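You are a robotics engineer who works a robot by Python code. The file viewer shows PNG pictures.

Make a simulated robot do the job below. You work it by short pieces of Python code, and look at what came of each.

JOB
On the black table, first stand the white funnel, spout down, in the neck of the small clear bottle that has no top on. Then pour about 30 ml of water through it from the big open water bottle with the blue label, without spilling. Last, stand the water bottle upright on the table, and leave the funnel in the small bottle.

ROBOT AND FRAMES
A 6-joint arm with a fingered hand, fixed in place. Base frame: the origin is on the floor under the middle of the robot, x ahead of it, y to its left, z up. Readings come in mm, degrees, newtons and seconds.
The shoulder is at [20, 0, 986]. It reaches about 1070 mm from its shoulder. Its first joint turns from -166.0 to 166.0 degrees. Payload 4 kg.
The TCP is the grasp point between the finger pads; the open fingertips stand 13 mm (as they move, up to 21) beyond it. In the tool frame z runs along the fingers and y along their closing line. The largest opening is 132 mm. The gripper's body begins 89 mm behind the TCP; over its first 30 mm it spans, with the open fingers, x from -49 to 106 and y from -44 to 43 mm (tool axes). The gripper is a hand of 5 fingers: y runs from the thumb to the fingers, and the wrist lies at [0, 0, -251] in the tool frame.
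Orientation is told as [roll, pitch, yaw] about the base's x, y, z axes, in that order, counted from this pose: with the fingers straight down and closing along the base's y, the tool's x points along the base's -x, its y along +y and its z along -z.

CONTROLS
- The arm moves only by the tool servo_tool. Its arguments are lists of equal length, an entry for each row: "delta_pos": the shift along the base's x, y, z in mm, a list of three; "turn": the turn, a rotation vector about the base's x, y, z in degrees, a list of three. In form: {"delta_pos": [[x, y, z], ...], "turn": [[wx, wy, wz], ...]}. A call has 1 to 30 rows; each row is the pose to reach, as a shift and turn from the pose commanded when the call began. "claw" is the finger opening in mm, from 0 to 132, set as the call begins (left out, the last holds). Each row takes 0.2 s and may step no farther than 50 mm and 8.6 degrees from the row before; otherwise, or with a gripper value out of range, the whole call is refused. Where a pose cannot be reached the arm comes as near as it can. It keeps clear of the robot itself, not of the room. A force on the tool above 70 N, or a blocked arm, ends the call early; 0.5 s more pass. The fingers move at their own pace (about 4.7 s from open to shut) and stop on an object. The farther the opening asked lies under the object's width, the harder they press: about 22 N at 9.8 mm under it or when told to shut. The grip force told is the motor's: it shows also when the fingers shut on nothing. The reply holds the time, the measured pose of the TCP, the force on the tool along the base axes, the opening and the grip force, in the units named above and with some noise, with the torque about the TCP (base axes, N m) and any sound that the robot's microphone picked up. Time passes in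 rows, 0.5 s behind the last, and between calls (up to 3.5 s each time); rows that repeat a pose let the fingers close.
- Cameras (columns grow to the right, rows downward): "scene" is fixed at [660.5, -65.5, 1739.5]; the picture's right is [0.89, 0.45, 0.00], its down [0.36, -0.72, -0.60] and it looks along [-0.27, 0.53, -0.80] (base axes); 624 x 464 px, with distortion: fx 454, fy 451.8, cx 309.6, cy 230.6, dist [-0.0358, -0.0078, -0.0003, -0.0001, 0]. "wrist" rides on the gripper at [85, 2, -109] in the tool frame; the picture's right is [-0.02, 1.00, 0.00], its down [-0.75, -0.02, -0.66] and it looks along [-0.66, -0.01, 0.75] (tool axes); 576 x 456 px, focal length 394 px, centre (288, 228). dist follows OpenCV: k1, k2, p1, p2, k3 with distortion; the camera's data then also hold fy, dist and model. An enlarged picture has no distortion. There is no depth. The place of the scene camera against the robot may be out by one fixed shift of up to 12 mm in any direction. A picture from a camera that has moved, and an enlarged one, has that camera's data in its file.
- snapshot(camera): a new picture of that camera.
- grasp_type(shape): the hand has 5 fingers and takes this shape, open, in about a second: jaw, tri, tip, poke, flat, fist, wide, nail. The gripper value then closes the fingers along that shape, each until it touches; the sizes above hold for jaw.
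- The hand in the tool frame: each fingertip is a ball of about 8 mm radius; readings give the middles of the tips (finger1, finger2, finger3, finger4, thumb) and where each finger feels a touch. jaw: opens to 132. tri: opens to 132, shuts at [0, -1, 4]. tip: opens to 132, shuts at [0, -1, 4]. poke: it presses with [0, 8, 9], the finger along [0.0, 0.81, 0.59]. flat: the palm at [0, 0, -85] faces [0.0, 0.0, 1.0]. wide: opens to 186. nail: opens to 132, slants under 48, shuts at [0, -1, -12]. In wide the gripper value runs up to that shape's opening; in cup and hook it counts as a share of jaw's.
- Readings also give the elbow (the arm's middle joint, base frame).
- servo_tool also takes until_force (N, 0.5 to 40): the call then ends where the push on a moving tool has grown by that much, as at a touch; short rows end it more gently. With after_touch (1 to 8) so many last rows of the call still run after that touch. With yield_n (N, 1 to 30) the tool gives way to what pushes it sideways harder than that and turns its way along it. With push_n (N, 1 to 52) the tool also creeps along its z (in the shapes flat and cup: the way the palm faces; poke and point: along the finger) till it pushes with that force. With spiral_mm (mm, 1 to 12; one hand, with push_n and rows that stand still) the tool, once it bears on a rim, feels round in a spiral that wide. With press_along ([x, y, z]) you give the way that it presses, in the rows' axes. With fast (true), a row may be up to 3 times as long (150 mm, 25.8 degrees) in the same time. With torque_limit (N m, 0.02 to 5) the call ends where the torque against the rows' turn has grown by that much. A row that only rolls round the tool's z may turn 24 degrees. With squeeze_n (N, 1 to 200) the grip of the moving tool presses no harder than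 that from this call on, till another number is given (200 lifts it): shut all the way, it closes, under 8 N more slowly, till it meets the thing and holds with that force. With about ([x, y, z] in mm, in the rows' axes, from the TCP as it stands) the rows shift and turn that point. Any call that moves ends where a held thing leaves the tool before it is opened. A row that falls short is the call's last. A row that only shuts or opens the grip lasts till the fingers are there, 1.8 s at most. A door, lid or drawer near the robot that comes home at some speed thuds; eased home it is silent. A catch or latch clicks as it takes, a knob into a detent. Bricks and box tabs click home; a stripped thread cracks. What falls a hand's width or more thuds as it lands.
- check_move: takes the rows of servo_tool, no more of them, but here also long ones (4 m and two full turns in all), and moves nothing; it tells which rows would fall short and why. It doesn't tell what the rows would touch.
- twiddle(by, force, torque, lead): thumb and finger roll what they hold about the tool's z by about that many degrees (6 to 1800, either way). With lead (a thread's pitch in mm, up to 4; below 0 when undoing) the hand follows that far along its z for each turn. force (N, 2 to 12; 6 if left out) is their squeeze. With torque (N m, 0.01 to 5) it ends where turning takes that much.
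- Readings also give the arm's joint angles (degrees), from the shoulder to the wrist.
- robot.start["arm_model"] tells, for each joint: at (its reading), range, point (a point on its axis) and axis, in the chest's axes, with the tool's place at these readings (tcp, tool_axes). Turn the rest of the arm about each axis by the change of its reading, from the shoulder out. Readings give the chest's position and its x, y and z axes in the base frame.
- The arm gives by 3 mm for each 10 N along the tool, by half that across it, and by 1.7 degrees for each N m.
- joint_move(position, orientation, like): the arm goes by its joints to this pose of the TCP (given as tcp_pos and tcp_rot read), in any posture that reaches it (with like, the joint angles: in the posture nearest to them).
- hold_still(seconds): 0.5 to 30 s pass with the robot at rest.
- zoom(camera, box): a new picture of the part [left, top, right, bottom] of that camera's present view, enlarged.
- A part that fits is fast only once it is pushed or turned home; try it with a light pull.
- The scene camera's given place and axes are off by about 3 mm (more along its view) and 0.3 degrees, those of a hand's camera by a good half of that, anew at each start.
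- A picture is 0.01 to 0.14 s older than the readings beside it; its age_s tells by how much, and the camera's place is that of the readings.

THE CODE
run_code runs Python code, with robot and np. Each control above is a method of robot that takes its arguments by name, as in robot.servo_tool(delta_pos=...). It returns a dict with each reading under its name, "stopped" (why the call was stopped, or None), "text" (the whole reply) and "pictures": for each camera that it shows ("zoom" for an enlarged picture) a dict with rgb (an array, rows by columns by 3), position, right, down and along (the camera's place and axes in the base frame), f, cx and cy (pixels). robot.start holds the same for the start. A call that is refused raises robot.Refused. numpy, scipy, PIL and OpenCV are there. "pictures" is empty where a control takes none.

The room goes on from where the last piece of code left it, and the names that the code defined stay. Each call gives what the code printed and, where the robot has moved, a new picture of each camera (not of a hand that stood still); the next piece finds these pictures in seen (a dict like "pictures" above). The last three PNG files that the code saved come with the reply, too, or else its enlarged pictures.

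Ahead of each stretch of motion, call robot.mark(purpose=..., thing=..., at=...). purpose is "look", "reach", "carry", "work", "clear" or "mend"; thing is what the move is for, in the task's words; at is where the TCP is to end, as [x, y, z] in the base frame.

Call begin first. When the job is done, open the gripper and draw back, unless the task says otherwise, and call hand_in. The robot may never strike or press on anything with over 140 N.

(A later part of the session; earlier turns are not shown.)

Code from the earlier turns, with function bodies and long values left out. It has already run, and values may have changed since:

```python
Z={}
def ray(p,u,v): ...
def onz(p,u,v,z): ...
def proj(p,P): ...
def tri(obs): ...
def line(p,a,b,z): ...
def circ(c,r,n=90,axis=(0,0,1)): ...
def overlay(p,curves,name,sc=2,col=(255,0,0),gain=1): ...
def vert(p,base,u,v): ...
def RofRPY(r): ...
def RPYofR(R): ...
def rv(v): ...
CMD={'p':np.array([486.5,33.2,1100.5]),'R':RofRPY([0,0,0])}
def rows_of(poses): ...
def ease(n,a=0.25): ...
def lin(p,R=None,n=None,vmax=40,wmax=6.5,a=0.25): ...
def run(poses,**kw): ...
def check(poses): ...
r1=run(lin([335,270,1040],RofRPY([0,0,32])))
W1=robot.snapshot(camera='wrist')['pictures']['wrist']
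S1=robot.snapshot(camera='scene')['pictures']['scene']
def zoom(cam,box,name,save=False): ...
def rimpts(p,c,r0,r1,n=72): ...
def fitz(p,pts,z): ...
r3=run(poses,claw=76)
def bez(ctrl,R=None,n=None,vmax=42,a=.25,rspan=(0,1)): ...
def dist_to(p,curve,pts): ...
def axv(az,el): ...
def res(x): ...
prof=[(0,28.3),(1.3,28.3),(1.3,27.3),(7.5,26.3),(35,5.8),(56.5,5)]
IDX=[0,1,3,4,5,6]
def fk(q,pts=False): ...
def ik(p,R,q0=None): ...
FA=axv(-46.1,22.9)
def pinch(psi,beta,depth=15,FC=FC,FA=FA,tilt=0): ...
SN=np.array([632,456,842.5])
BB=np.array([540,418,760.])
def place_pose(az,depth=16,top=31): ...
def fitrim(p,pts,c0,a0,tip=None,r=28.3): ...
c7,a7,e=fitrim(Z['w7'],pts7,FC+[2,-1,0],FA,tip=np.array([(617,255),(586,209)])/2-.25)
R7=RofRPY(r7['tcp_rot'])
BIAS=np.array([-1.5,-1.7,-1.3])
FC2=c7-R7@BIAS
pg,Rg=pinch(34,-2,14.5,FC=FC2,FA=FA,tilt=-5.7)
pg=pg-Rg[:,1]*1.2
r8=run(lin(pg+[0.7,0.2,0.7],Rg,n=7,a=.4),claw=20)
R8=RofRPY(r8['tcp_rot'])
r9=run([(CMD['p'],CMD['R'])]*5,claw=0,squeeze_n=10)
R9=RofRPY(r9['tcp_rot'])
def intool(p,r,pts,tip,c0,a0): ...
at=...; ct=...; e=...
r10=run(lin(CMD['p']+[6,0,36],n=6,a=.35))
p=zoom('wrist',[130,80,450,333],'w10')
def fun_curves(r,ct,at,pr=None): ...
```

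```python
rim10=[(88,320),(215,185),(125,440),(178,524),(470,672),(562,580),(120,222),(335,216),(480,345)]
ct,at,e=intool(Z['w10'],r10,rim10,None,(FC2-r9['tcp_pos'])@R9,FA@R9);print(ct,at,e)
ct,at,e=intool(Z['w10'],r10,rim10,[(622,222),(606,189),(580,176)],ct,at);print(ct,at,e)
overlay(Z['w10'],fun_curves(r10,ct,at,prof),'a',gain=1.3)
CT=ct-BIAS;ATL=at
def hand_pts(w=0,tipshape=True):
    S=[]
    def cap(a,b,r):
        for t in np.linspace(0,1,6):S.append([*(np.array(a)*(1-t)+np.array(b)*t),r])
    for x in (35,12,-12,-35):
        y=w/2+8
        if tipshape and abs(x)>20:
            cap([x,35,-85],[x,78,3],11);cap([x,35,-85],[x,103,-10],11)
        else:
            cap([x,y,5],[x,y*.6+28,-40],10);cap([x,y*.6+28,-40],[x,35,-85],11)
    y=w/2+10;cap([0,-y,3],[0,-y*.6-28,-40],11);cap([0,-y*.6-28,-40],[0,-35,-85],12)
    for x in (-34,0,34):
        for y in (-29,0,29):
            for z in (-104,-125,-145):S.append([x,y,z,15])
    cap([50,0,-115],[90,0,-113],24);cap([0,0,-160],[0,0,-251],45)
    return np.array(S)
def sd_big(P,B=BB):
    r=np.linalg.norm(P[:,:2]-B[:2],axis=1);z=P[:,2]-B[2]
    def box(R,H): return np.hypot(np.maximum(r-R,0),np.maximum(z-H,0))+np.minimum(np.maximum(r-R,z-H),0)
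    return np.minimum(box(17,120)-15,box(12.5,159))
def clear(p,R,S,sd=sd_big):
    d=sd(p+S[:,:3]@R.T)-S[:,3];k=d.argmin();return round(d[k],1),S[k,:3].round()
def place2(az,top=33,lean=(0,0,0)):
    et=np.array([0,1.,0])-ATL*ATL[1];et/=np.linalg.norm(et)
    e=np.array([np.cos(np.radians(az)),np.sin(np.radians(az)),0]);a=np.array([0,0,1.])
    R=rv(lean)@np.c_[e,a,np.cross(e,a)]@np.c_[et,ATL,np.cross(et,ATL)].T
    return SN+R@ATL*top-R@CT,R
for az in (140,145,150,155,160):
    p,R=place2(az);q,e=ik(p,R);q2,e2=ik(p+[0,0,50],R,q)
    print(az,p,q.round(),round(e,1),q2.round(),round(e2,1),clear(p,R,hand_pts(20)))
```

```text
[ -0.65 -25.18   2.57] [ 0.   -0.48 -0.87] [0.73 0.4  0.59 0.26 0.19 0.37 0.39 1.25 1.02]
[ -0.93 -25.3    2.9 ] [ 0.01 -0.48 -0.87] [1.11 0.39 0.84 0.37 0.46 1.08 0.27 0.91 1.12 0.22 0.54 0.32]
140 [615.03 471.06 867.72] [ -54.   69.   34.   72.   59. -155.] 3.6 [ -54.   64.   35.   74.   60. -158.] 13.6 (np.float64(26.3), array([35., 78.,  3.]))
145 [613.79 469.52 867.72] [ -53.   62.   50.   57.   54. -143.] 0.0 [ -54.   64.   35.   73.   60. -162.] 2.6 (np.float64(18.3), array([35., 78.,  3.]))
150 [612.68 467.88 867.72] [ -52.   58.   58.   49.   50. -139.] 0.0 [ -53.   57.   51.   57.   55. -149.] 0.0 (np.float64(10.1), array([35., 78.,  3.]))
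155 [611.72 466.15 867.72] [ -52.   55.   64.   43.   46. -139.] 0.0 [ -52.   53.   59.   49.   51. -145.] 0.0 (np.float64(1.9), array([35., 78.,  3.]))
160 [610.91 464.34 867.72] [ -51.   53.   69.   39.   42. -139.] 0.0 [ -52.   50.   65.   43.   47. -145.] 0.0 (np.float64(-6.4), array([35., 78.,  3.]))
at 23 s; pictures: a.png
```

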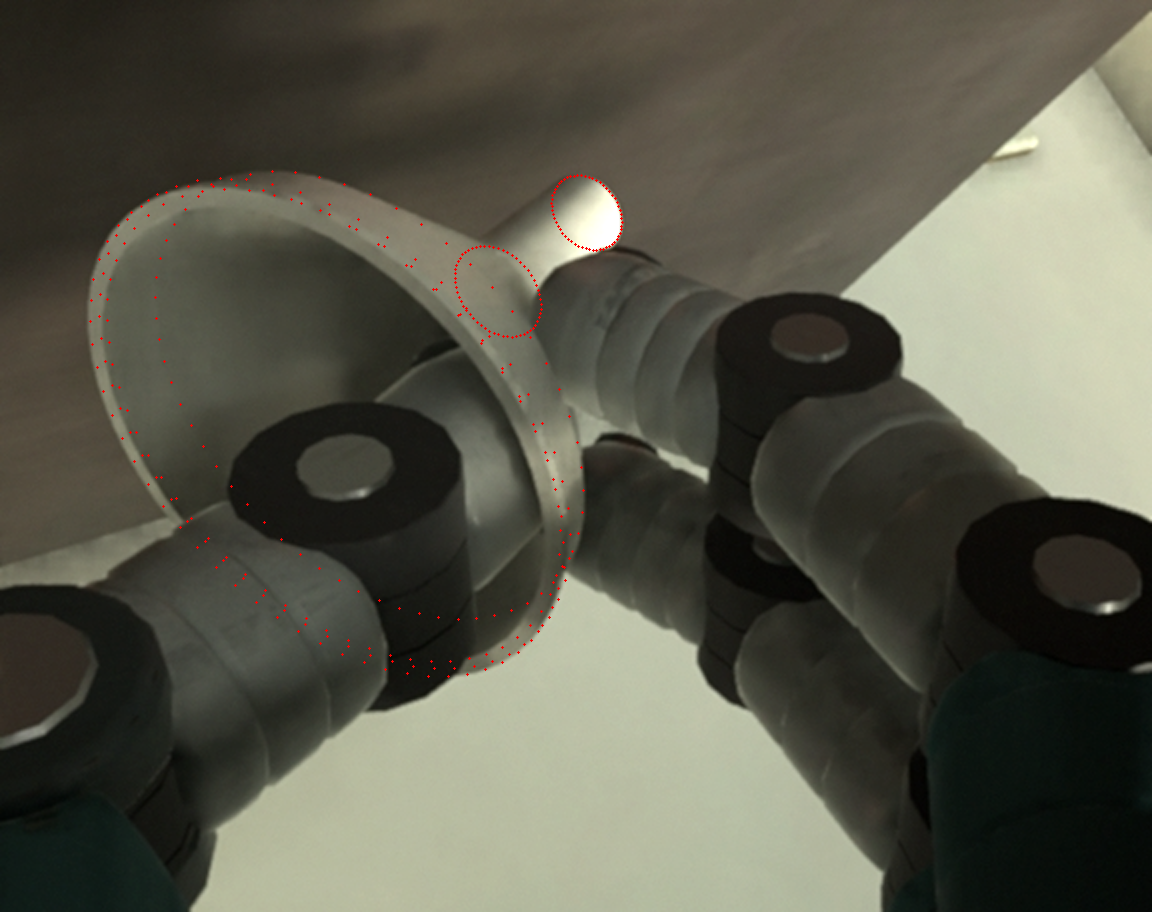

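```python
SPR=np.array([[478.3,774.4],[520.2,734],[568.7,691]])
def sd_cyl(P,c,R,H):
    r=np.linalg.norm(P[:,:2]-c[:2],axis=1);z=P[:,2]-760
    return np.hypot(np.maximum(r-R,0),np.maximum(z-H,0))+np.minimum(np.maximum(r-R,z-H),0)
def sd_spr(P): return np.min([sd_cyl(P,c,18,112) for c in SPR],0)
def sd_small(P): return np.minimum(sd_cyl(P,SN,19,70),sd_cyl(P,SN,10,83))
def sd_tab(P): return P[:,2]-760
pp,Rp=place2(148,top=56.5+14)
poses=bez([[380,720,930],[560,520,985],pp],Rp,n=16,a=.35,rspan=(0,.85))
S=np.vstack([hand_pts(0),[[*(CT-ATL*5),29],[*(CT-ATL*52),6]]])
q=np.array(r10['joint angles'])[IDX]
for p,R in poses:
    q,e=ik(p,R,q);print(p.round(),q.round(),round(e,1),[clear(p,R,S,f)[0] for f in (sd_big,sd_spr,sd_small,sd_tab)])
check(poses);
```

```text
[362. 776. 838.] [-53.  61.  63. -38.  22. -79.] 0.0 [np.float64(191.4), np.float64(52.5), np.float64(264.2), np.float64(33.0)]
[366. 767. 850.] [-53.  59.  64. -37.  23. -79.] 0.0 [np.float64(195.6), np.float64(48.8), np.float64(271.7), np.float64(45.0)]
[374. 752. 866.] [-53.  56.  65. -34.  26. -79.] 0.0 [np.float64(203.4), np.float64(42.7), np.float64(274.7), np.float64(61.9)]
[388. 731. 884.] [-53.  53.  66. -30.  31. -80.] 0.0 [np.float64(204.4), np.float64(38.5), np.float64(274.2), np.float64(77.9)]
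[406. 706. 901.] [-53.  51.  67. -25.  38. -82.] 0.0 [np.float64(192.5), np.float64(44.7), np.float64(268.6), np.float64(91.7)]
[427. 679. 915.] [-54.  49.  66. -16.  45. -86.] 0.0 [np.float64(184.3), np.float64(55.4), np.float64(248.2), np.float64(103.2)]
[449. 652. 926.] [-55.  48.  64.  -5.  52. -93.] 0.0 [np.float64(177.5), np.float64(68.2), np.float64(217.4), np.float64(112.5)]
[471. 624. 935.] [ -57.   48.   61.    9.   58. -103.] 0.0 [np.float64(147.9), np.float64(77.8), np.float64(187.8), np.float64(120.2)]
[495. 597. 940.] [ -58.   50.   57.   27.   62. -117.] 0.0 [np.float64(118.9), np.float64(86.8), np.float64(159.9), np.float64(126.2)]
[519. 569. 943.] [ -60.   55.   49.   48.   64. -136.] 0.0 [np.float64(93.1), np.float64(88.9), np.float64(132.5), np.float64(130.0)]
[544. 542. 943.] [ -60.   61.   37.   70.   64. -157.] 3.8 [np.float64(71.7), np.float64(84.1), np.float64(102.7), np.float64(130.8)]
[567. 516. 938.] [ -59.   62.   36.   74.   61. -162.] 6.7 [np.float64(56.4), np.float64(88.5), np.float64(69.7), np.float64(126.8)]
[588. 495. 929.] [ -57.   63.   35.   74.   60. -163.] 2.3 [np.float64(44.6), np.float64(96.2), np.float64(43.6), np.float64(116.5)]
[602. 479. 918.] [ -55.   68.   27.   81.   61. -172.] 1.0 [np.float64(25.5), np.float64(105.7), np.float64(25.5), np.float64(105.6)]
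[611. 471. 909.] [ -54.   68.   27.   80.   61. -172.] 4.0 [np.float64(16.1), np.float64(112.3), np.float64(15.7), np.float64(96.2)]
[613. 469. 905.] [ -54.   69.   26.   80.   61. -172.] 5.0 [np.float64(13.4), np.float64(114.5), np.float64(12.0), np.float64(92.6)]
would fall short: row 11, 12, 13 (row 11: the arm can't take that pose from this posture; short by 10.0 mm and 2.0 degrees; another posture of the arm reaches the last pose)
fingertips at the last pose, as now bent (base frame): [[538.0, 473.0, 864.0], [605.0, 458.0, 898.0], [618.0, 479.0, 898.0], [576.0, 532.0, 863.0], [620.0, 463.0, 906.0]]
at 23 s; pictures: scene, wrist
```

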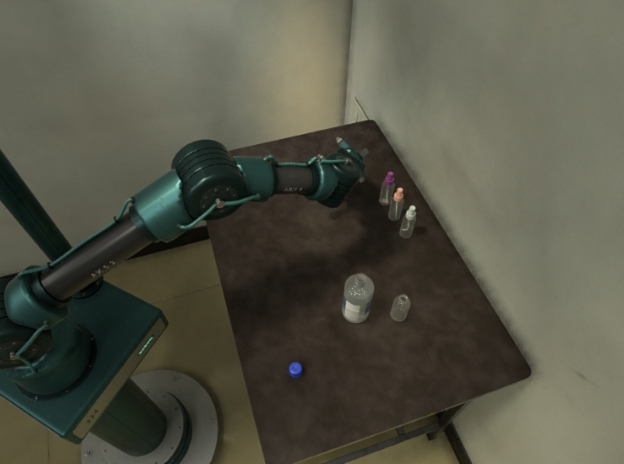

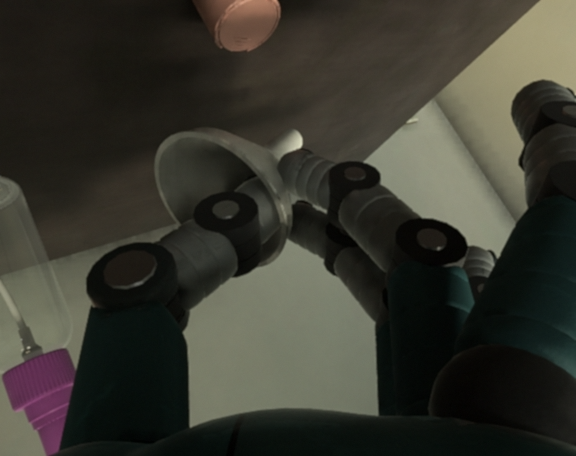

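```python
LK=np.array([0.59,-0.81,0])
pp,Rp=place2(149,top=56.5+13,lean=LK*5)
poses=bez([[385,715,915],[550,530,945],pp],Rp,n=16,a=.35)
q=np.array(r10['joint angles'])[IDX]
pe,Re=place2(149,top=33,lean=LK*1)
for p,R in poses+[(pe,Re)]:
    q,e=ik(p,R,q);print(p.round(),q.round(),round(e,1),[float(clear(p,R,S,f)[0]) for f in (sd_big,sd_spr,sd_small,sd_tab)])
check(poses+[(pe,Re)]);
```

```text
[363. 776. 837.] [-53.  61.  63. -37.  22. -79.] 0.0 [192.1, 52.2, 264.9, 32.5]
[367. 766. 847.] [-53.  59.  64. -35.  23. -79.] 0.0 [197.4, 47.8, 273.6, 43.0]
[376. 750. 861.] [-53.  56.  66. -32.  26. -80.] 0.0 [204.8, 41.6, 274.2, 57.1]
[390. 729. 876.] [-53.  53.  68. -28.  30. -82.] 0.0 [201.8, 38.2, 270.5, 69.2]
[408. 704. 889.] [-53.  50.  69. -23.  34. -84.] 0.0 [185.2, 44.0, 259.9, 80.1]
[428. 677. 900.] [-53.  48.  70. -17.  39. -87.] 0.0 [169.4, 50.7, 242.1, 89.1]
[450. 650. 908.] [-53.  47.  71. -11.  42. -92.] 0.0 [155.3, 61.3, 210.0, 96.1]
[472. 623. 915.] [-53.  46.  71.  -3.  45. -97.] 0.0 [140.5, 67.9, 178.7, 101.4]
[494. 596. 919.] [ -53.   45.   71.    5.   48. -102.] 0.0 [113.1, 78.7, 148.5, 105.3]
[517. 569. 921.] [ -53.   45.   70.   13.   49. -109.] 0.0 [85.3, 88.8, 120.1, 107.8]
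[540. 542. 922.] [ -53.   46.   69.   22.   50. -116.] 0.0 [61.6, 85.9, 92.2, 108.6]
[562. 517. 920.] [ -53.   47.   68.   31.   49. -122.] 0.0 [45.1, 89.9, 68.0, 107.4]
[582. 495. 916.] [ -53.   49.   66.   38.   48. -127.] 0.0 [37.1, 96.9, 39.1, 104.3]
[596. 479. 910.] [ -53.   51.   65.   42.   47. -131.] 0.0 [27.0, 106.2, 19.3, 96.5]
[606. 468. 905.] [ -53.   52.   65.   45.   46. -133.] 0.0 [14.6, 114.3, 12.7, 88.7]
[609. 465. 903.] [ -53.   52.   64.   46.   46. -133.] 0.0 [10.8, 117.3, 10.9, 85.7]
[613. 468. 868.] [ -53.   58.   59.   48.   49. -137.] 0.0 [11.9, 115.9, -15.7, 54.6]
every row is in reach
fingertips at the last pose, as now bent (base frame): [[538.0, 472.0, 826.0], [605.0, 458.0, 860.0], [617.0, 478.0, 860.0], [575.0, 531.0, 825.0], [620.0, 462.0, 868.0]]
at 23 s; pictures: scene, wrist
```

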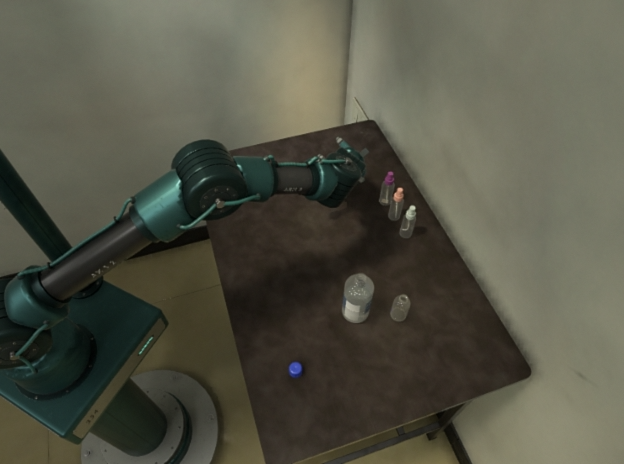

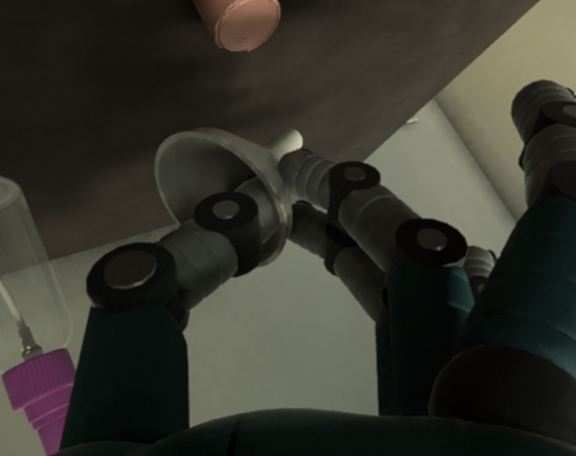

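```python
pp,Rp=place2(147.5,top=56.5+13,lean=LK*5)
poses=bez([[385,715,915],[550,532,945],pp],Rp,n=18,a=.35)
robot.mark(purpose="carry",thing="white funnel",at=pe.round().tolist())
r11=run(poses)
p=zoom('wrist',[130,10,450,263],'w11')
overlay(p,fun_curves(r11,ct,at)+[circ(SN+RofRPY(r11['tcp_rot'])@BIAS,9.5)],'a',gain=1.3)
q=zoom('scene',[365,258,445,322],'s11')
overlay(q,fun_curves(r11,CT,at)+[circ(SN,9.5)],'b',gain=1.3)
```

```text
clock: 27.3
tcp_pos: [610.5, 465.0, 903.3]
tcp_rot: [-31.0, -4.1, 57.0]
wrist_force: [-0.7, 0.5, -0.4]
torque: [-0.03, 0.0, -0.01]
grip_width: 0.0
grasp_force: 10.3
shape: tip
fingertips: [[35.3, 78.0, 2.7], [12.2, 5.7, 4.4], [-11.7, 4.7, 5.0], [-35.2, 78.0, 3.7], [0.3, -8.7, 2.3]]
touch: [-, [9.8, -0.7, 4.5], [-8.8, -0.9, 3.9], -, [-0.2, 0.5, 3.6]]
joint angles: [-52.9, 53.2, 0.0, 62.7, 47.9, 46.6, -133.5]
elbow: [254.7, 309.3, 1224.7]
joints allow a turn about the tool's z of: [300.0, -40.0]
chest position: [-0.8, -0.1, 986.6]
chest axes: [[1.0, 0.0, 0.0], [0.0, 1.0, 0.0], [0.0, 0.0, 1.0]]
CMD [608.88 465.56 903.31] [-30.8   -3.93  57.14]
at 27 s; pictures: scene, wrist, a.png, b.png
```

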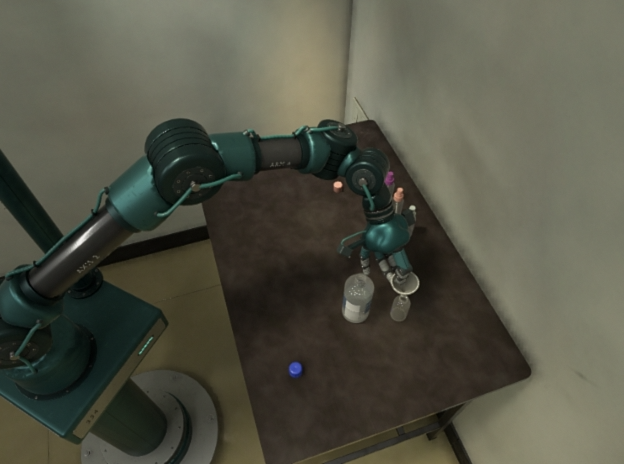

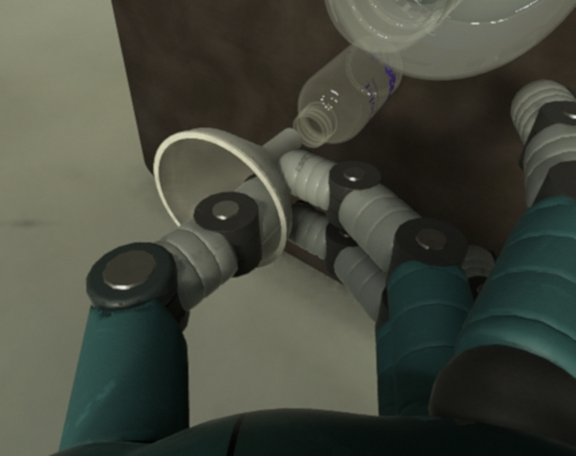

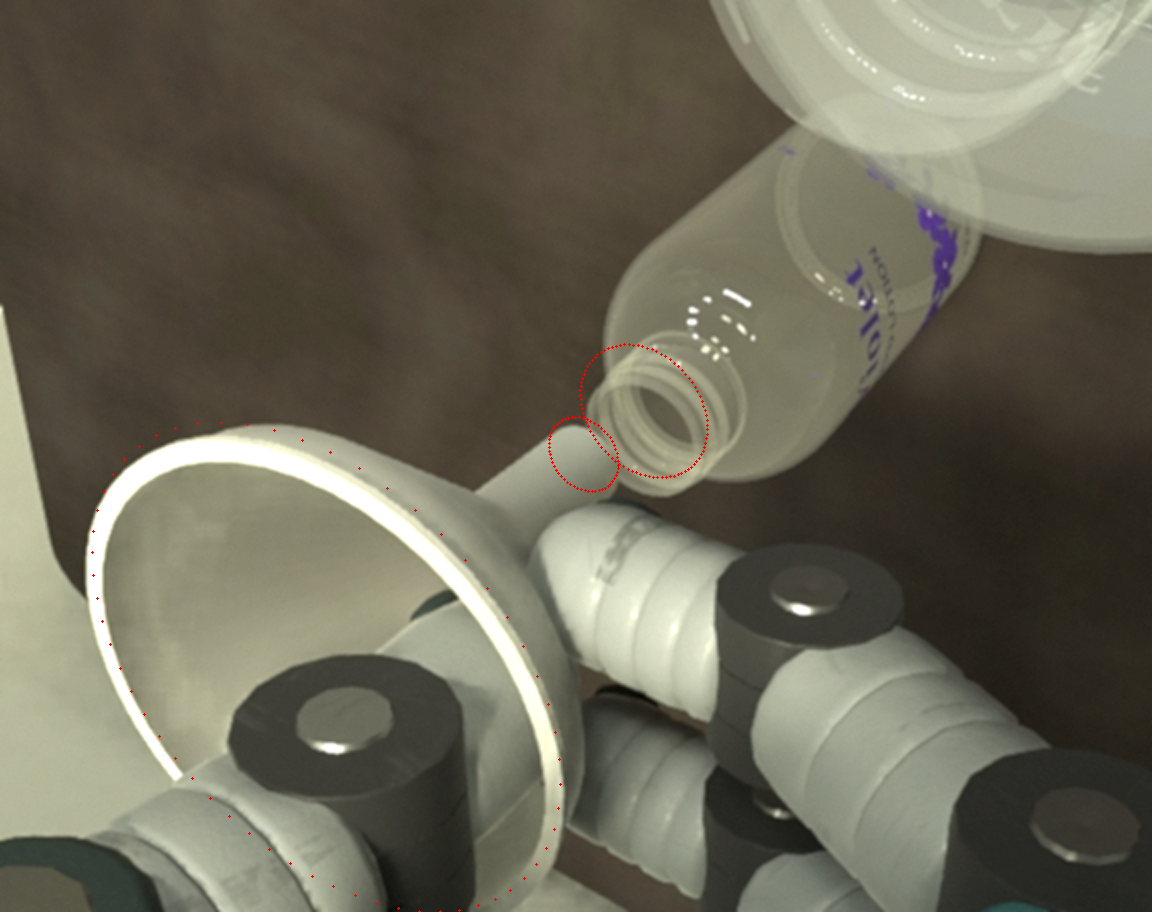

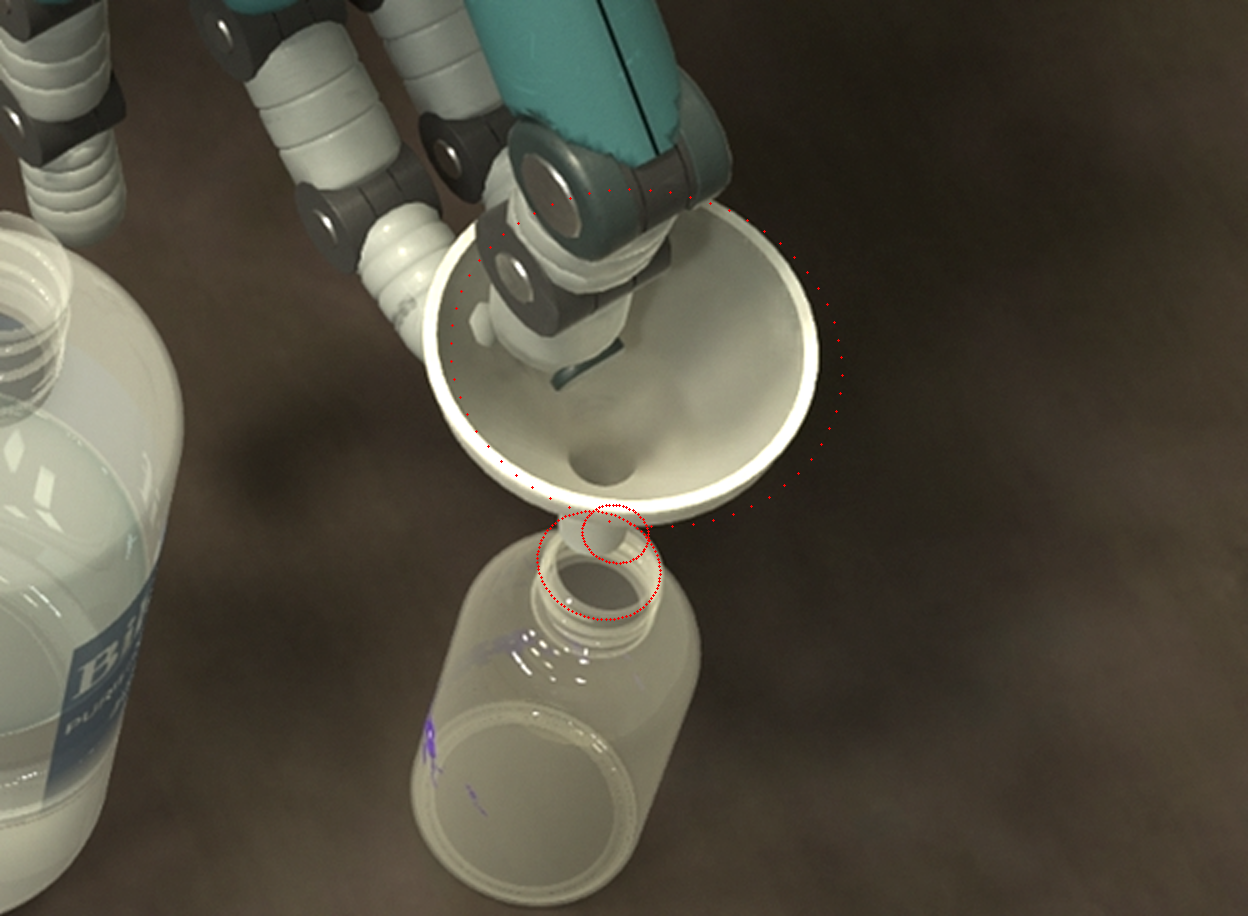

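```python
h=lambda u,v:(u/2-.25,v/2-.25)
T,eT=tri([(Z['w11'],*h(583,462)),(Z['s11'],*h(592,526))])
N,eN=tri([(Z['w11'],*h(650,430)),(Z['s11'],*h(602,561))])
print(T,eT,N,eN,N-T)
p=zoom('wrist',[255,85,355,165],'w11b');q=zoom('scene',[380,280,428,316],'s11b')
def snap_to(p,X,obs):
    o,d=ray(*obs);return o+d*((X-o)@d)
Rm=RofRPY(r11['tcp_rot'])
overlay(p,[circ(snap_to(p,T,(Z['w11'],*h(583,462))),5,40,Rm@at),circ(snap_to(p,N,(Z['w11'],*h(650,430))),9.5,50),circ(snap_to(p,N,(Z['w11'],*h(650,430))),8,50)],'a',gain=1.3)
overlay(q,[circ(snap_to(q,T,(Z['s11'],*h(592,526))),5,40,Rm@at),circ(snap_to(q,N,(Z['s11'],*h(602,561))),9.5,50)],'b',gain=1.3)
```

```text
[629.97 453.3  861.33] [np.float64(2.105566491945264), np.float64(2.105566491945458)] [632.78 457.68 844.31] [np.float64(1.6787705166855418), np.float64(1.6787705166856213)] [  2.81   4.38 -17.03]
at 27 s; pictures: a.png, b.png
```

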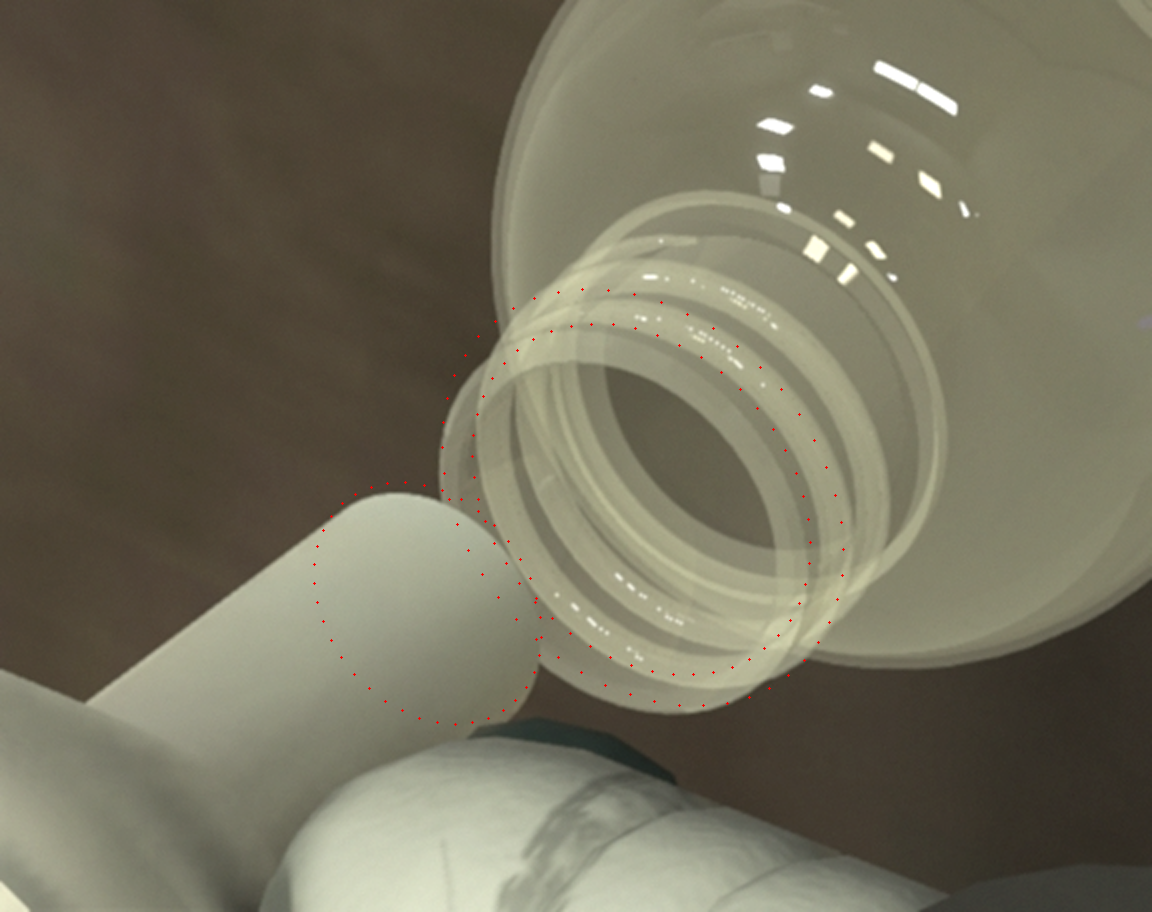

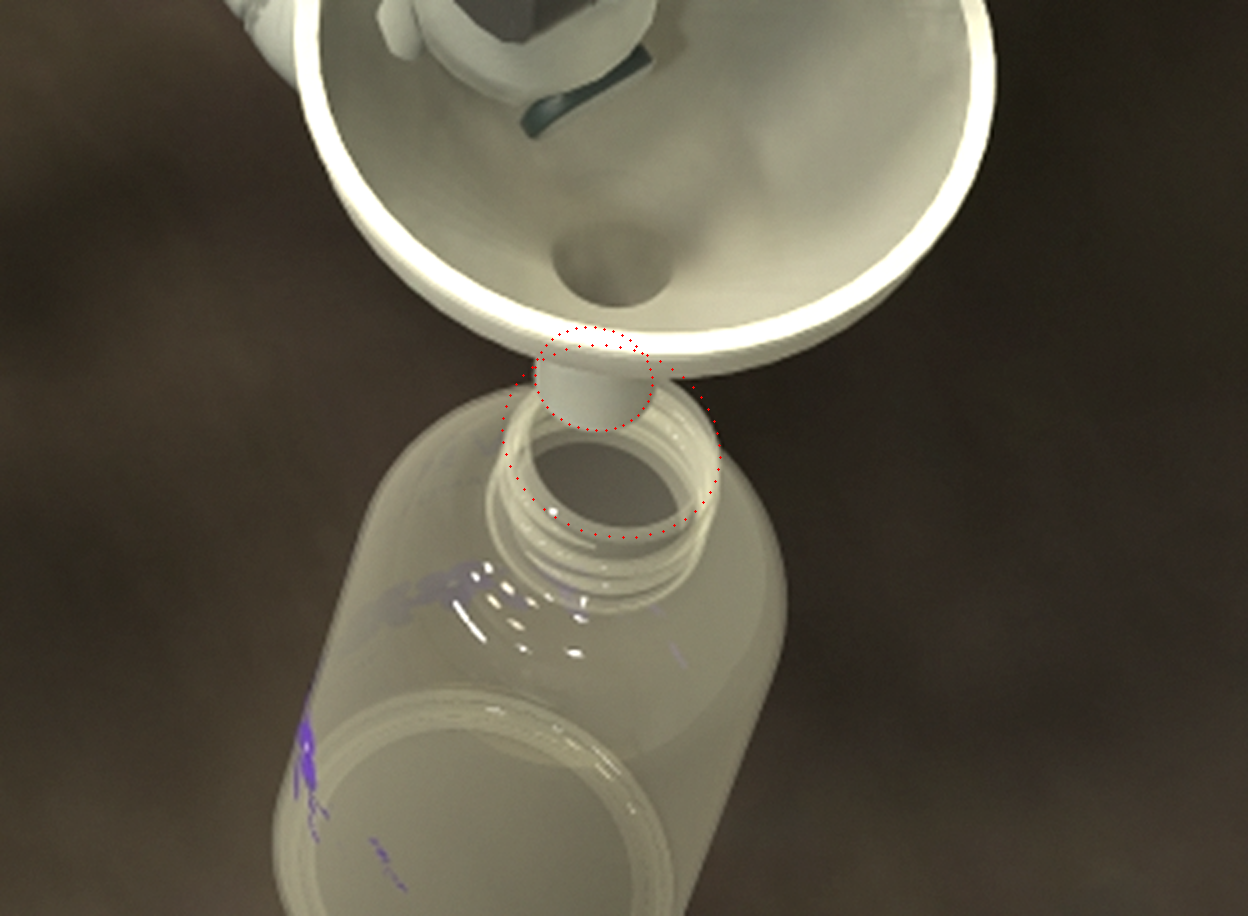

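```python
T,eT=tri([(Z['w11b'],*h(428,611)),(Z['s11b'],*h(594,379))])
N,eN=tri([(Z['w11b'],*h(629,519)),(Z['s11b'],*h(613,448))])
print(T,eT,N,eN,N-T)
ct2,at2,e=intool(Z['w11'],r11,[(86,572),(218,436),(122,690),(176,780),(550,872),(565,780),(118,474),(335,470),(478,595)],None,ct,at);print(ct2,at2,e,Rm@at2)
overlay(Z['w11b'],[circ(snap_to(p,N,(Z['w11b'],*h(629,519))),rr,50) for rr in (8.9,7.6)],'a',gain=1.3)
overlay(Z['small2'],[circ(snap_to(p,N,(Z['s11b'],*h(613,448))),rr,50) for rr in (8.9,7.6)],'b',gain=1.3)
```

```text
[630.05 453.45 861.23] [np.float64(2.233589595748468), np.float64(2.2335895957483887)] [633.31 457.64 844.26] [np.float64(2.2055089316691894), np.float64(2.2055089316688465)] [  3.26   4.19 -16.97]
[ -0.23 -24.73  -1.02] [ 0.01 -0.49 -0.87] [0.74 0.04 1.03 0.59 0.29 0.62 0.35 0.56 0.76] [-0.07 -0.05  1.  ]
at 27 s; pictures: a.png, b.png
```

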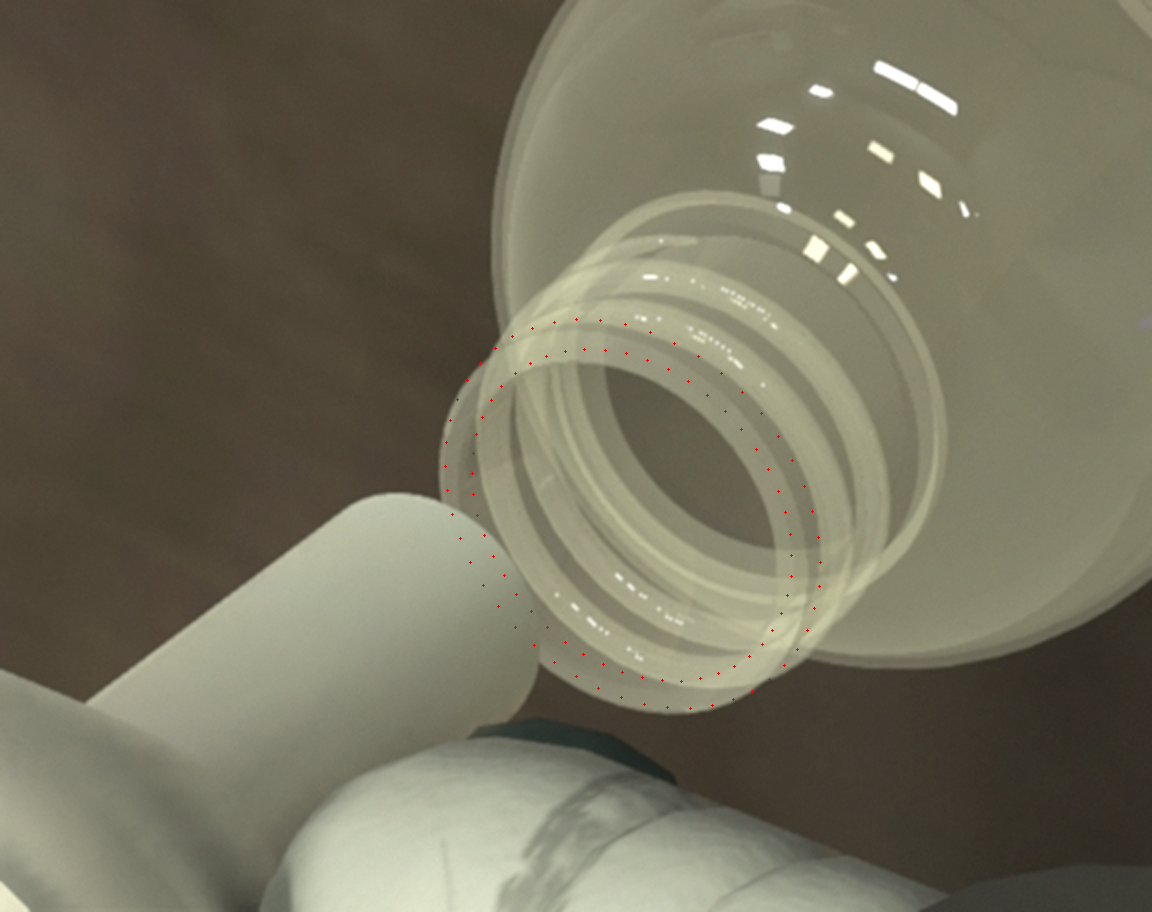

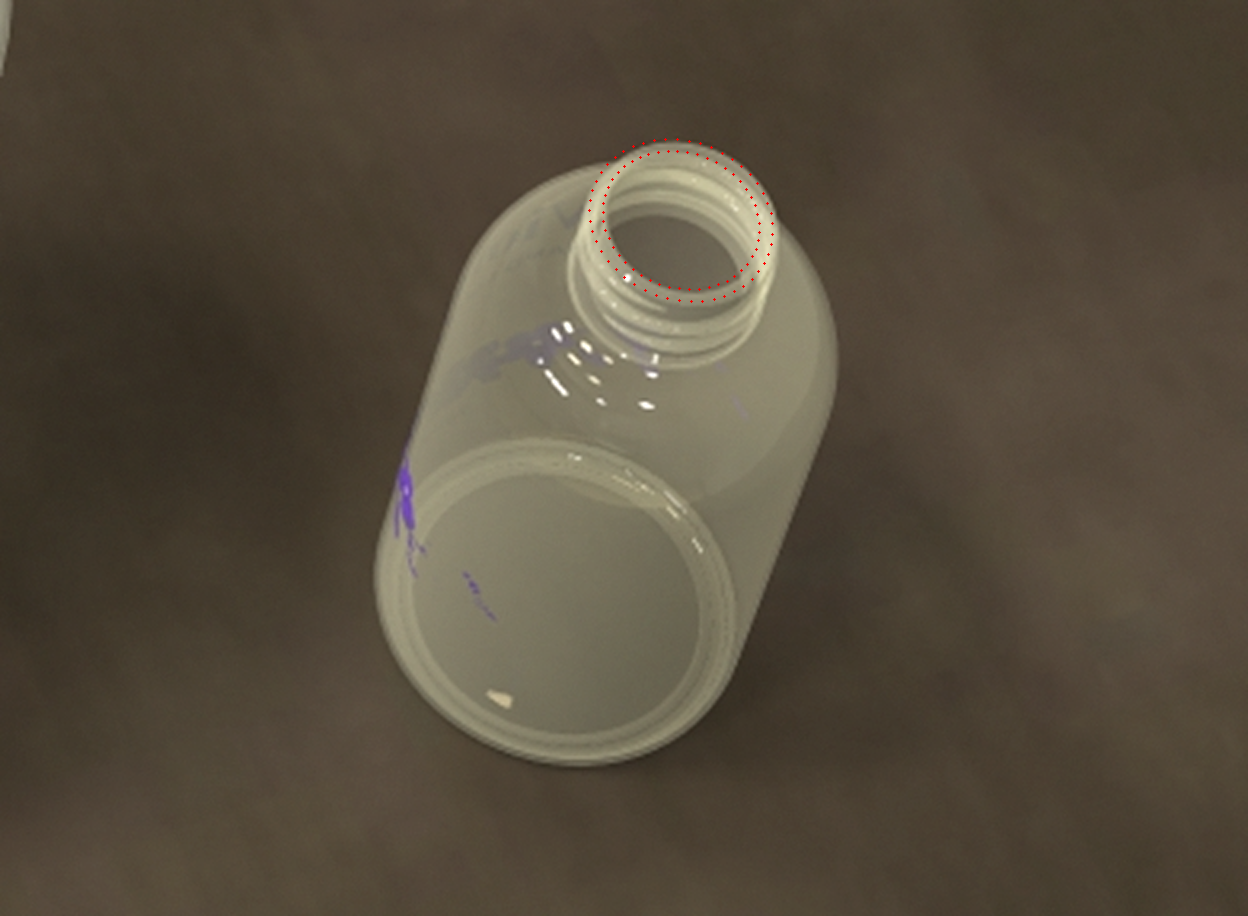

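```python
tipT=ct2-BIAS-56.5*at2
tip0=CMD['p']+CMD['R']@tipT;Rs=CMD['R'].copy();D=N-T
NC=tip0+D;print('neck in command frame',NC)
poses=[]
for t in ease(7,.35):
    u=min(1,t*1.8)
    R=rv(-LK*3*t)@Rs;tp=tip0+np.r_[D[:2]*u,(D[2]-3)*t]
    poses.append((tp-R@tipT,R))
print(ik(*poses[-1],np.array(r11['joint angles'])[IDX]))
robot.mark(purpose="carry",thing="white funnel",at=[616,472,863])
r12=run(poses)
p=zoom('wrist',[240,75,370,178],'w12',True);q=zoom('scene',[372,276,440,326],'s12',True)
```

```text
neck in command frame [631.24 460.1  841.46]
(array([ -52.89,   57.69,   55.8 ,   51.3 ,   50.81, -138.88]), np.float64(5.302960227669768e-13))
clock: 29.2
tcp_pos: [614.2, 468.9, 882.9]
tcp_rot: [-29.7, -1.1, 57.1]
wrist_force: [-0.5, 0.0, -0.5]
torque: [-0.04, 0.01, -0.01]
grip_width: 0.0
grasp_force: 10.1
shape: tip
fingertips: [[35.3, 78.0, 2.7], [12.2, 5.7, 4.4], [-11.7, 4.7, 5.0], [-35.2, 78.0, 3.7], [0.3, -8.7, 2.3]]
touch: [-, [10.1, -1.5, 4.3], [-9.0, 0.2, 4.8], -, [-0.9, 0.2, 3.8]]
joint angles: [-52.9, 57.4, 0.0, 56.6, 51.0, 50.5, -138.4]
elbow: [265.4, 324.5, 1195.3]
joints allow a turn about the tool's z of: [310.0, -30.0]
chest position: [-0.8, -0.1, 986.6]
chest axes: [[1.0, 0.0, 0.0], [0.0, 1.0, 0.0], [0.0, 0.0, 1.0]]
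CMD [614.05 471.14 883.79] [-29.72  -1.13  57.09]
at 29 s; pictures: scene, wrist, w12.png, s12.png
```

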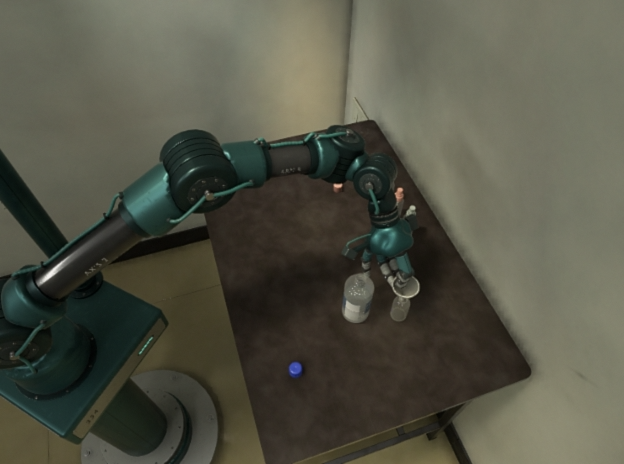

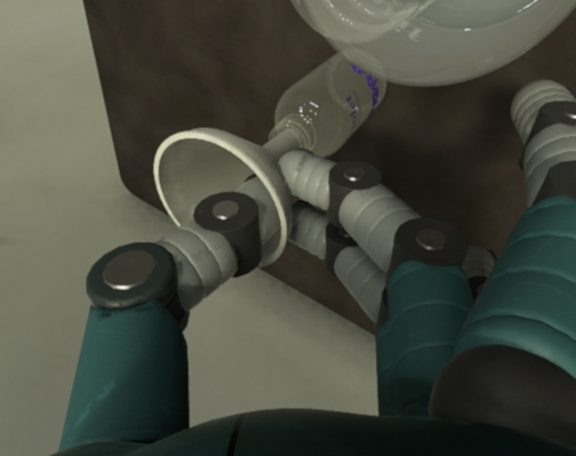

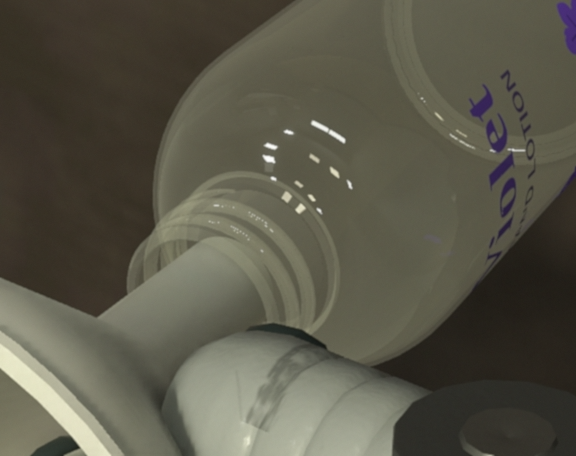

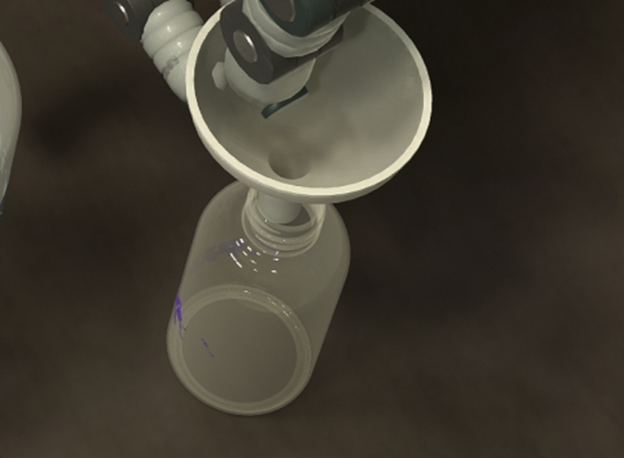

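```python
tip0=CMD['p']+CMD['R']@tipT;Rs=CMD['R'].copy()
poses=[]
for t in ease(6,.35):
    R=rv(-LK*1.8*t)@Rs;tp=tip0+np.array([.4,0,-20.5])*t
    poses.append((tp-R@tipT,R))
H=hand_pts(14)
print(ik(*poses[-1],np.array(r12['joint angles'])[IDX]),clear(*poses[-1],H),clear(*poses[-1],H[H[:,0]>45]))
robot.mark(purpose="carry",thing="white funnel",at=poses[-1][0].round().tolist())
r13=run(poses)
p=zoom('wrist',[200,75,370,210],'w13',True);q=zoom('scene',[372,276,440,326],'s13',True)
```

```text
(array([ -52.75,   60.41,   53.05,   52.37,   52.23, -140.68]), np.float64(5.477005652007562e-13)) (np.float64(17.5), array([35., 78.,  3.])) (np.float64(20.9), array([  90.,    0., -113.]))
clock: 30.6
tcp_pos: [614.7, 471.5, 863.1]
tcp_rot: [-29.0, 0.4, 57.0]
wrist_force: [0.5, -0.1, -0.2]
torque: [0.03, 0.02, -0.01]
grip_width: 0.0
grasp_force: 9.9
shape: tip
fingertips: [[35.0, 77.6, 4.3], [12.3, 4.4, 4.3], [-11.7, 4.7, 5.0], [-35.2, 78.0, 3.7], [0.3, -8.7, 2.3]]
touch: [-, [9.1, -0.8, 3.3], [-8.6, -0.6, 3.6], -, [-0.1, -0.9, 3.7]]
joint angles: [-52.7, 60.1, 0.0, 53.7, 51.7, 52.0, -139.9]
elbow: [272.5, 328.4, 1176.0]
joints allow a turn about the tool's z of: [310.0, -30.0]
chest position: [-0.8, -0.1, 986.6]
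chest axes: [[1.0, 0.0, 0.0], [0.0, 1.0, 0.0], [0.0, 0.0, 1.0]]
CMD [615.61 471.98 863.5 ] [-29.07   0.56  57.09]
at 31 s; pictures: scene, wrist, w13.png, s13.png
```

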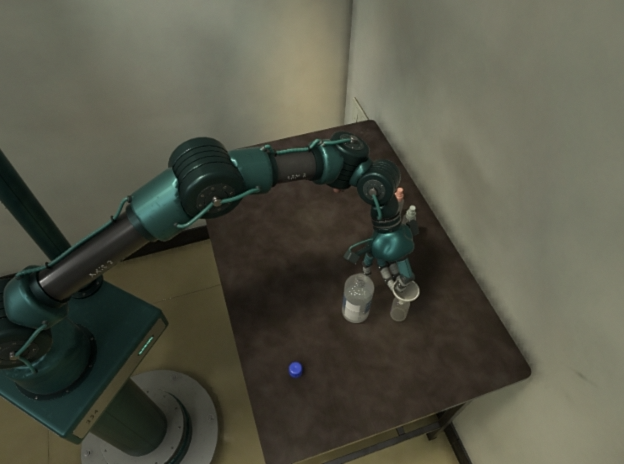

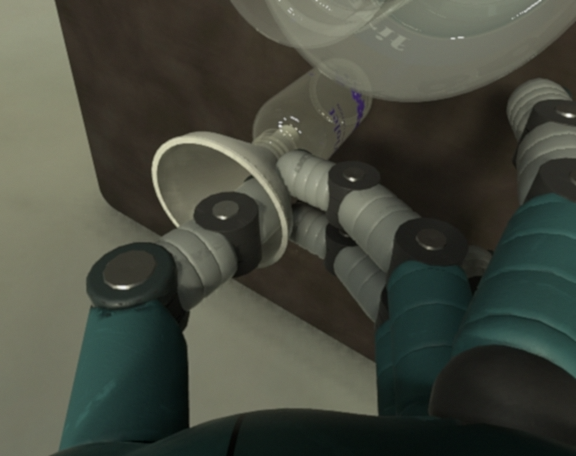

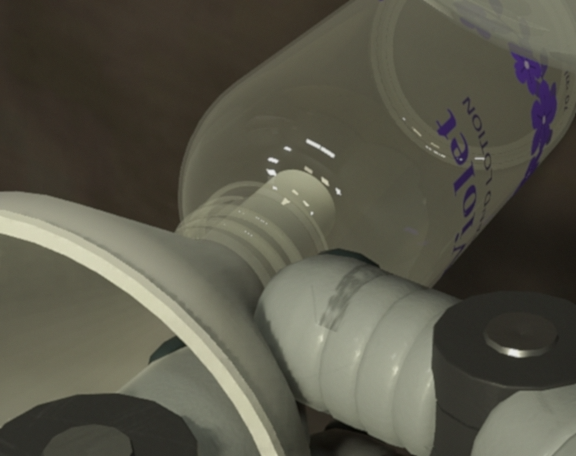

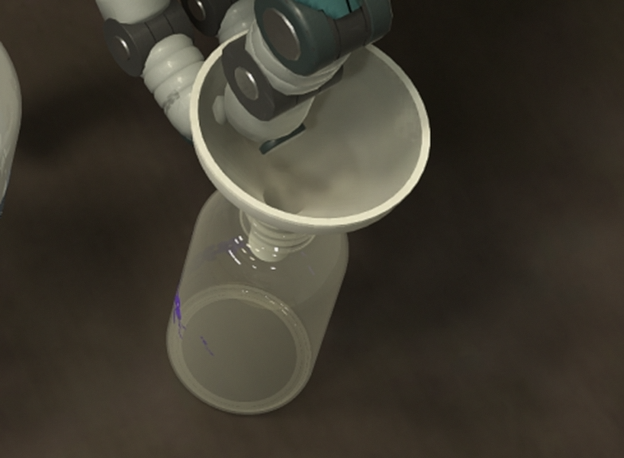

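```python
robot.mark(purpose="clear",thing="white funnel",at=[585,492,905])
r14=run([(CMD['p'],CMD['R'])]*3,claw=20)
p=zoom('wrist',[120,40,420,278],'w14',True);q=zoom('scene',[372,276,440,326],'s14',True)
R1=RofRPY(r1['tcp_rot']);p1=np.array(r1['tcp_pos'])
def toolplane(p,u,v,k,val,R=R1,t=p1):
    o,d=ray(p,u,v);o=(o-t)@R;d=d@R;return o+d*(val-o[k])/d[k]
print('fin',[toolplane(S1,u,v,1,0).round() for u,v in [(261,211),(262,228),(247,212)]])
for w,a,b in [(132,(57,215),(56,290)),(82,(110,215),(32,298)),(50,(148,215),(55,291)),(25.7,(183,211),(87,280)),(19.3,(192,210),(97,277)),(0,(225,209),(129,269))]:
    print('thumb',w,toolplane(W1,*a,0,11)-BIAS,toolplane(W1,*b,0,12.5)-BIAS)
for w,a,b in [(25.7,(402,174),(478,246)),(19.3,(396,173),(472,245)),(0,(355,174),(432,239))]:
    print('f2',w,toolplane(W1,*a,0,20)-BIAS,toolplane(W1,*b,0,21)-BIAS)
for w,a,b in [(45,(452,104),(548,170)),(76,(500,108),(590,174))]:
    print('f1',w,toolplane(W1,*a,0,43)-BIAS,toolplane(W1,*b,0,44)-BIAS)
R3=RofRPY(r3['tcp_rot']);p3=np.array(r3['tcp_pos'])
print('scene 76',[toolplane(Z['s3b'],*h(u-5,v-10),0,x,R3,p3).round(1) for u,v,x in [(877,353,13),(855,505,12),(92,369,44),(302,180,21),(740,50,0)]])
```

```text
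clock: 32.5
tcp_pos: [614.5, 471.4, 863.1]
tcp_rot: [-28.9, 0.4, 57.0]
wrist_force: [-0.6, 0.7, 0.1]
mean force: [0.1, 0.04, 0.36]
torque: [-0.01, 0.02, -0.03]
grip_width: 20.0
grasp_force: 0.0
shape: tip
fingertips: [[35.2, 101.9, -10.9], [11.3, 18.4, 4.1], [-11.7, 18.4, 5.7], [-34.8, 102.1, -12.3], [-0.1, -20.0, 3.1]]
joint angles: [-52.7, 60.1, 0.0, 53.7, 51.7, 52.0, -139.9]
elbow: [272.5, 328.4, 1176.0]
joints allow a turn about the tool's z of: [310.0, -30.0]
chest position: [-0.8, -0.1, 986.6]
chest axes: [[1.0, 0.0, 0.0], [0.0, 1.0, 0.0], [0.0, 0.0, 1.0]]
CMD [615.61 471.98 863.5 ] [-29.07   0.56  57.09]
fin [array([ -66.,    0., -141.]), array([-64.,   0., -97.]), array([ -44.,    0., -141.])]
thumb 132 [ 12.5  -66.56 -17.97] [ 14.   -52.91 -47.77]
thumb 82 [ 12.5  -50.79 -18.36] [ 14.   -57.43 -50.05]
thumb 50 [ 12.5  -39.57 -18.63] [ 14.   -53.01 -48.07]
thumb 25.7 [ 12.5  -29.68 -17.02] [ 14.   -46.78 -44.8 ]
thumb 19.3 [ 12.5  -27.1  -16.62] [ 14.   -44.72 -43.89]
thumb 0 [ 12.5  -17.38 -16.39] [ 14.   -37.74 -41.41]
f2 25.7 [ 21.5   33.78 -13.05] [ 22.5   43.8  -43.88]
f2 19.3 [ 21.5   32.19 -12.49] [ 22.5   42.59 -43.53]
f2 0 [ 21.5   20.49 -12.64] [ 22.5   34.27 -41.37]
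f1 45 [ 44.5   40.38 -18.55] [ 45.5   47.46 -48.72]
f1 76 [ 44.5   50.53 -21.2 ] [ 45.5   53.92 -50.18]
scene 76 [array([ 13. , -60.6, -50. ]), array([ 12. , -52.3, -17.8]), array([ 44. ,  55. , -15.3]), array([ 21. ,  31.2, -43.2]), array([  0. , -32.2, -79.5])]
at 33 s; pictures: scene, wrist, w14.png, s14.png
```

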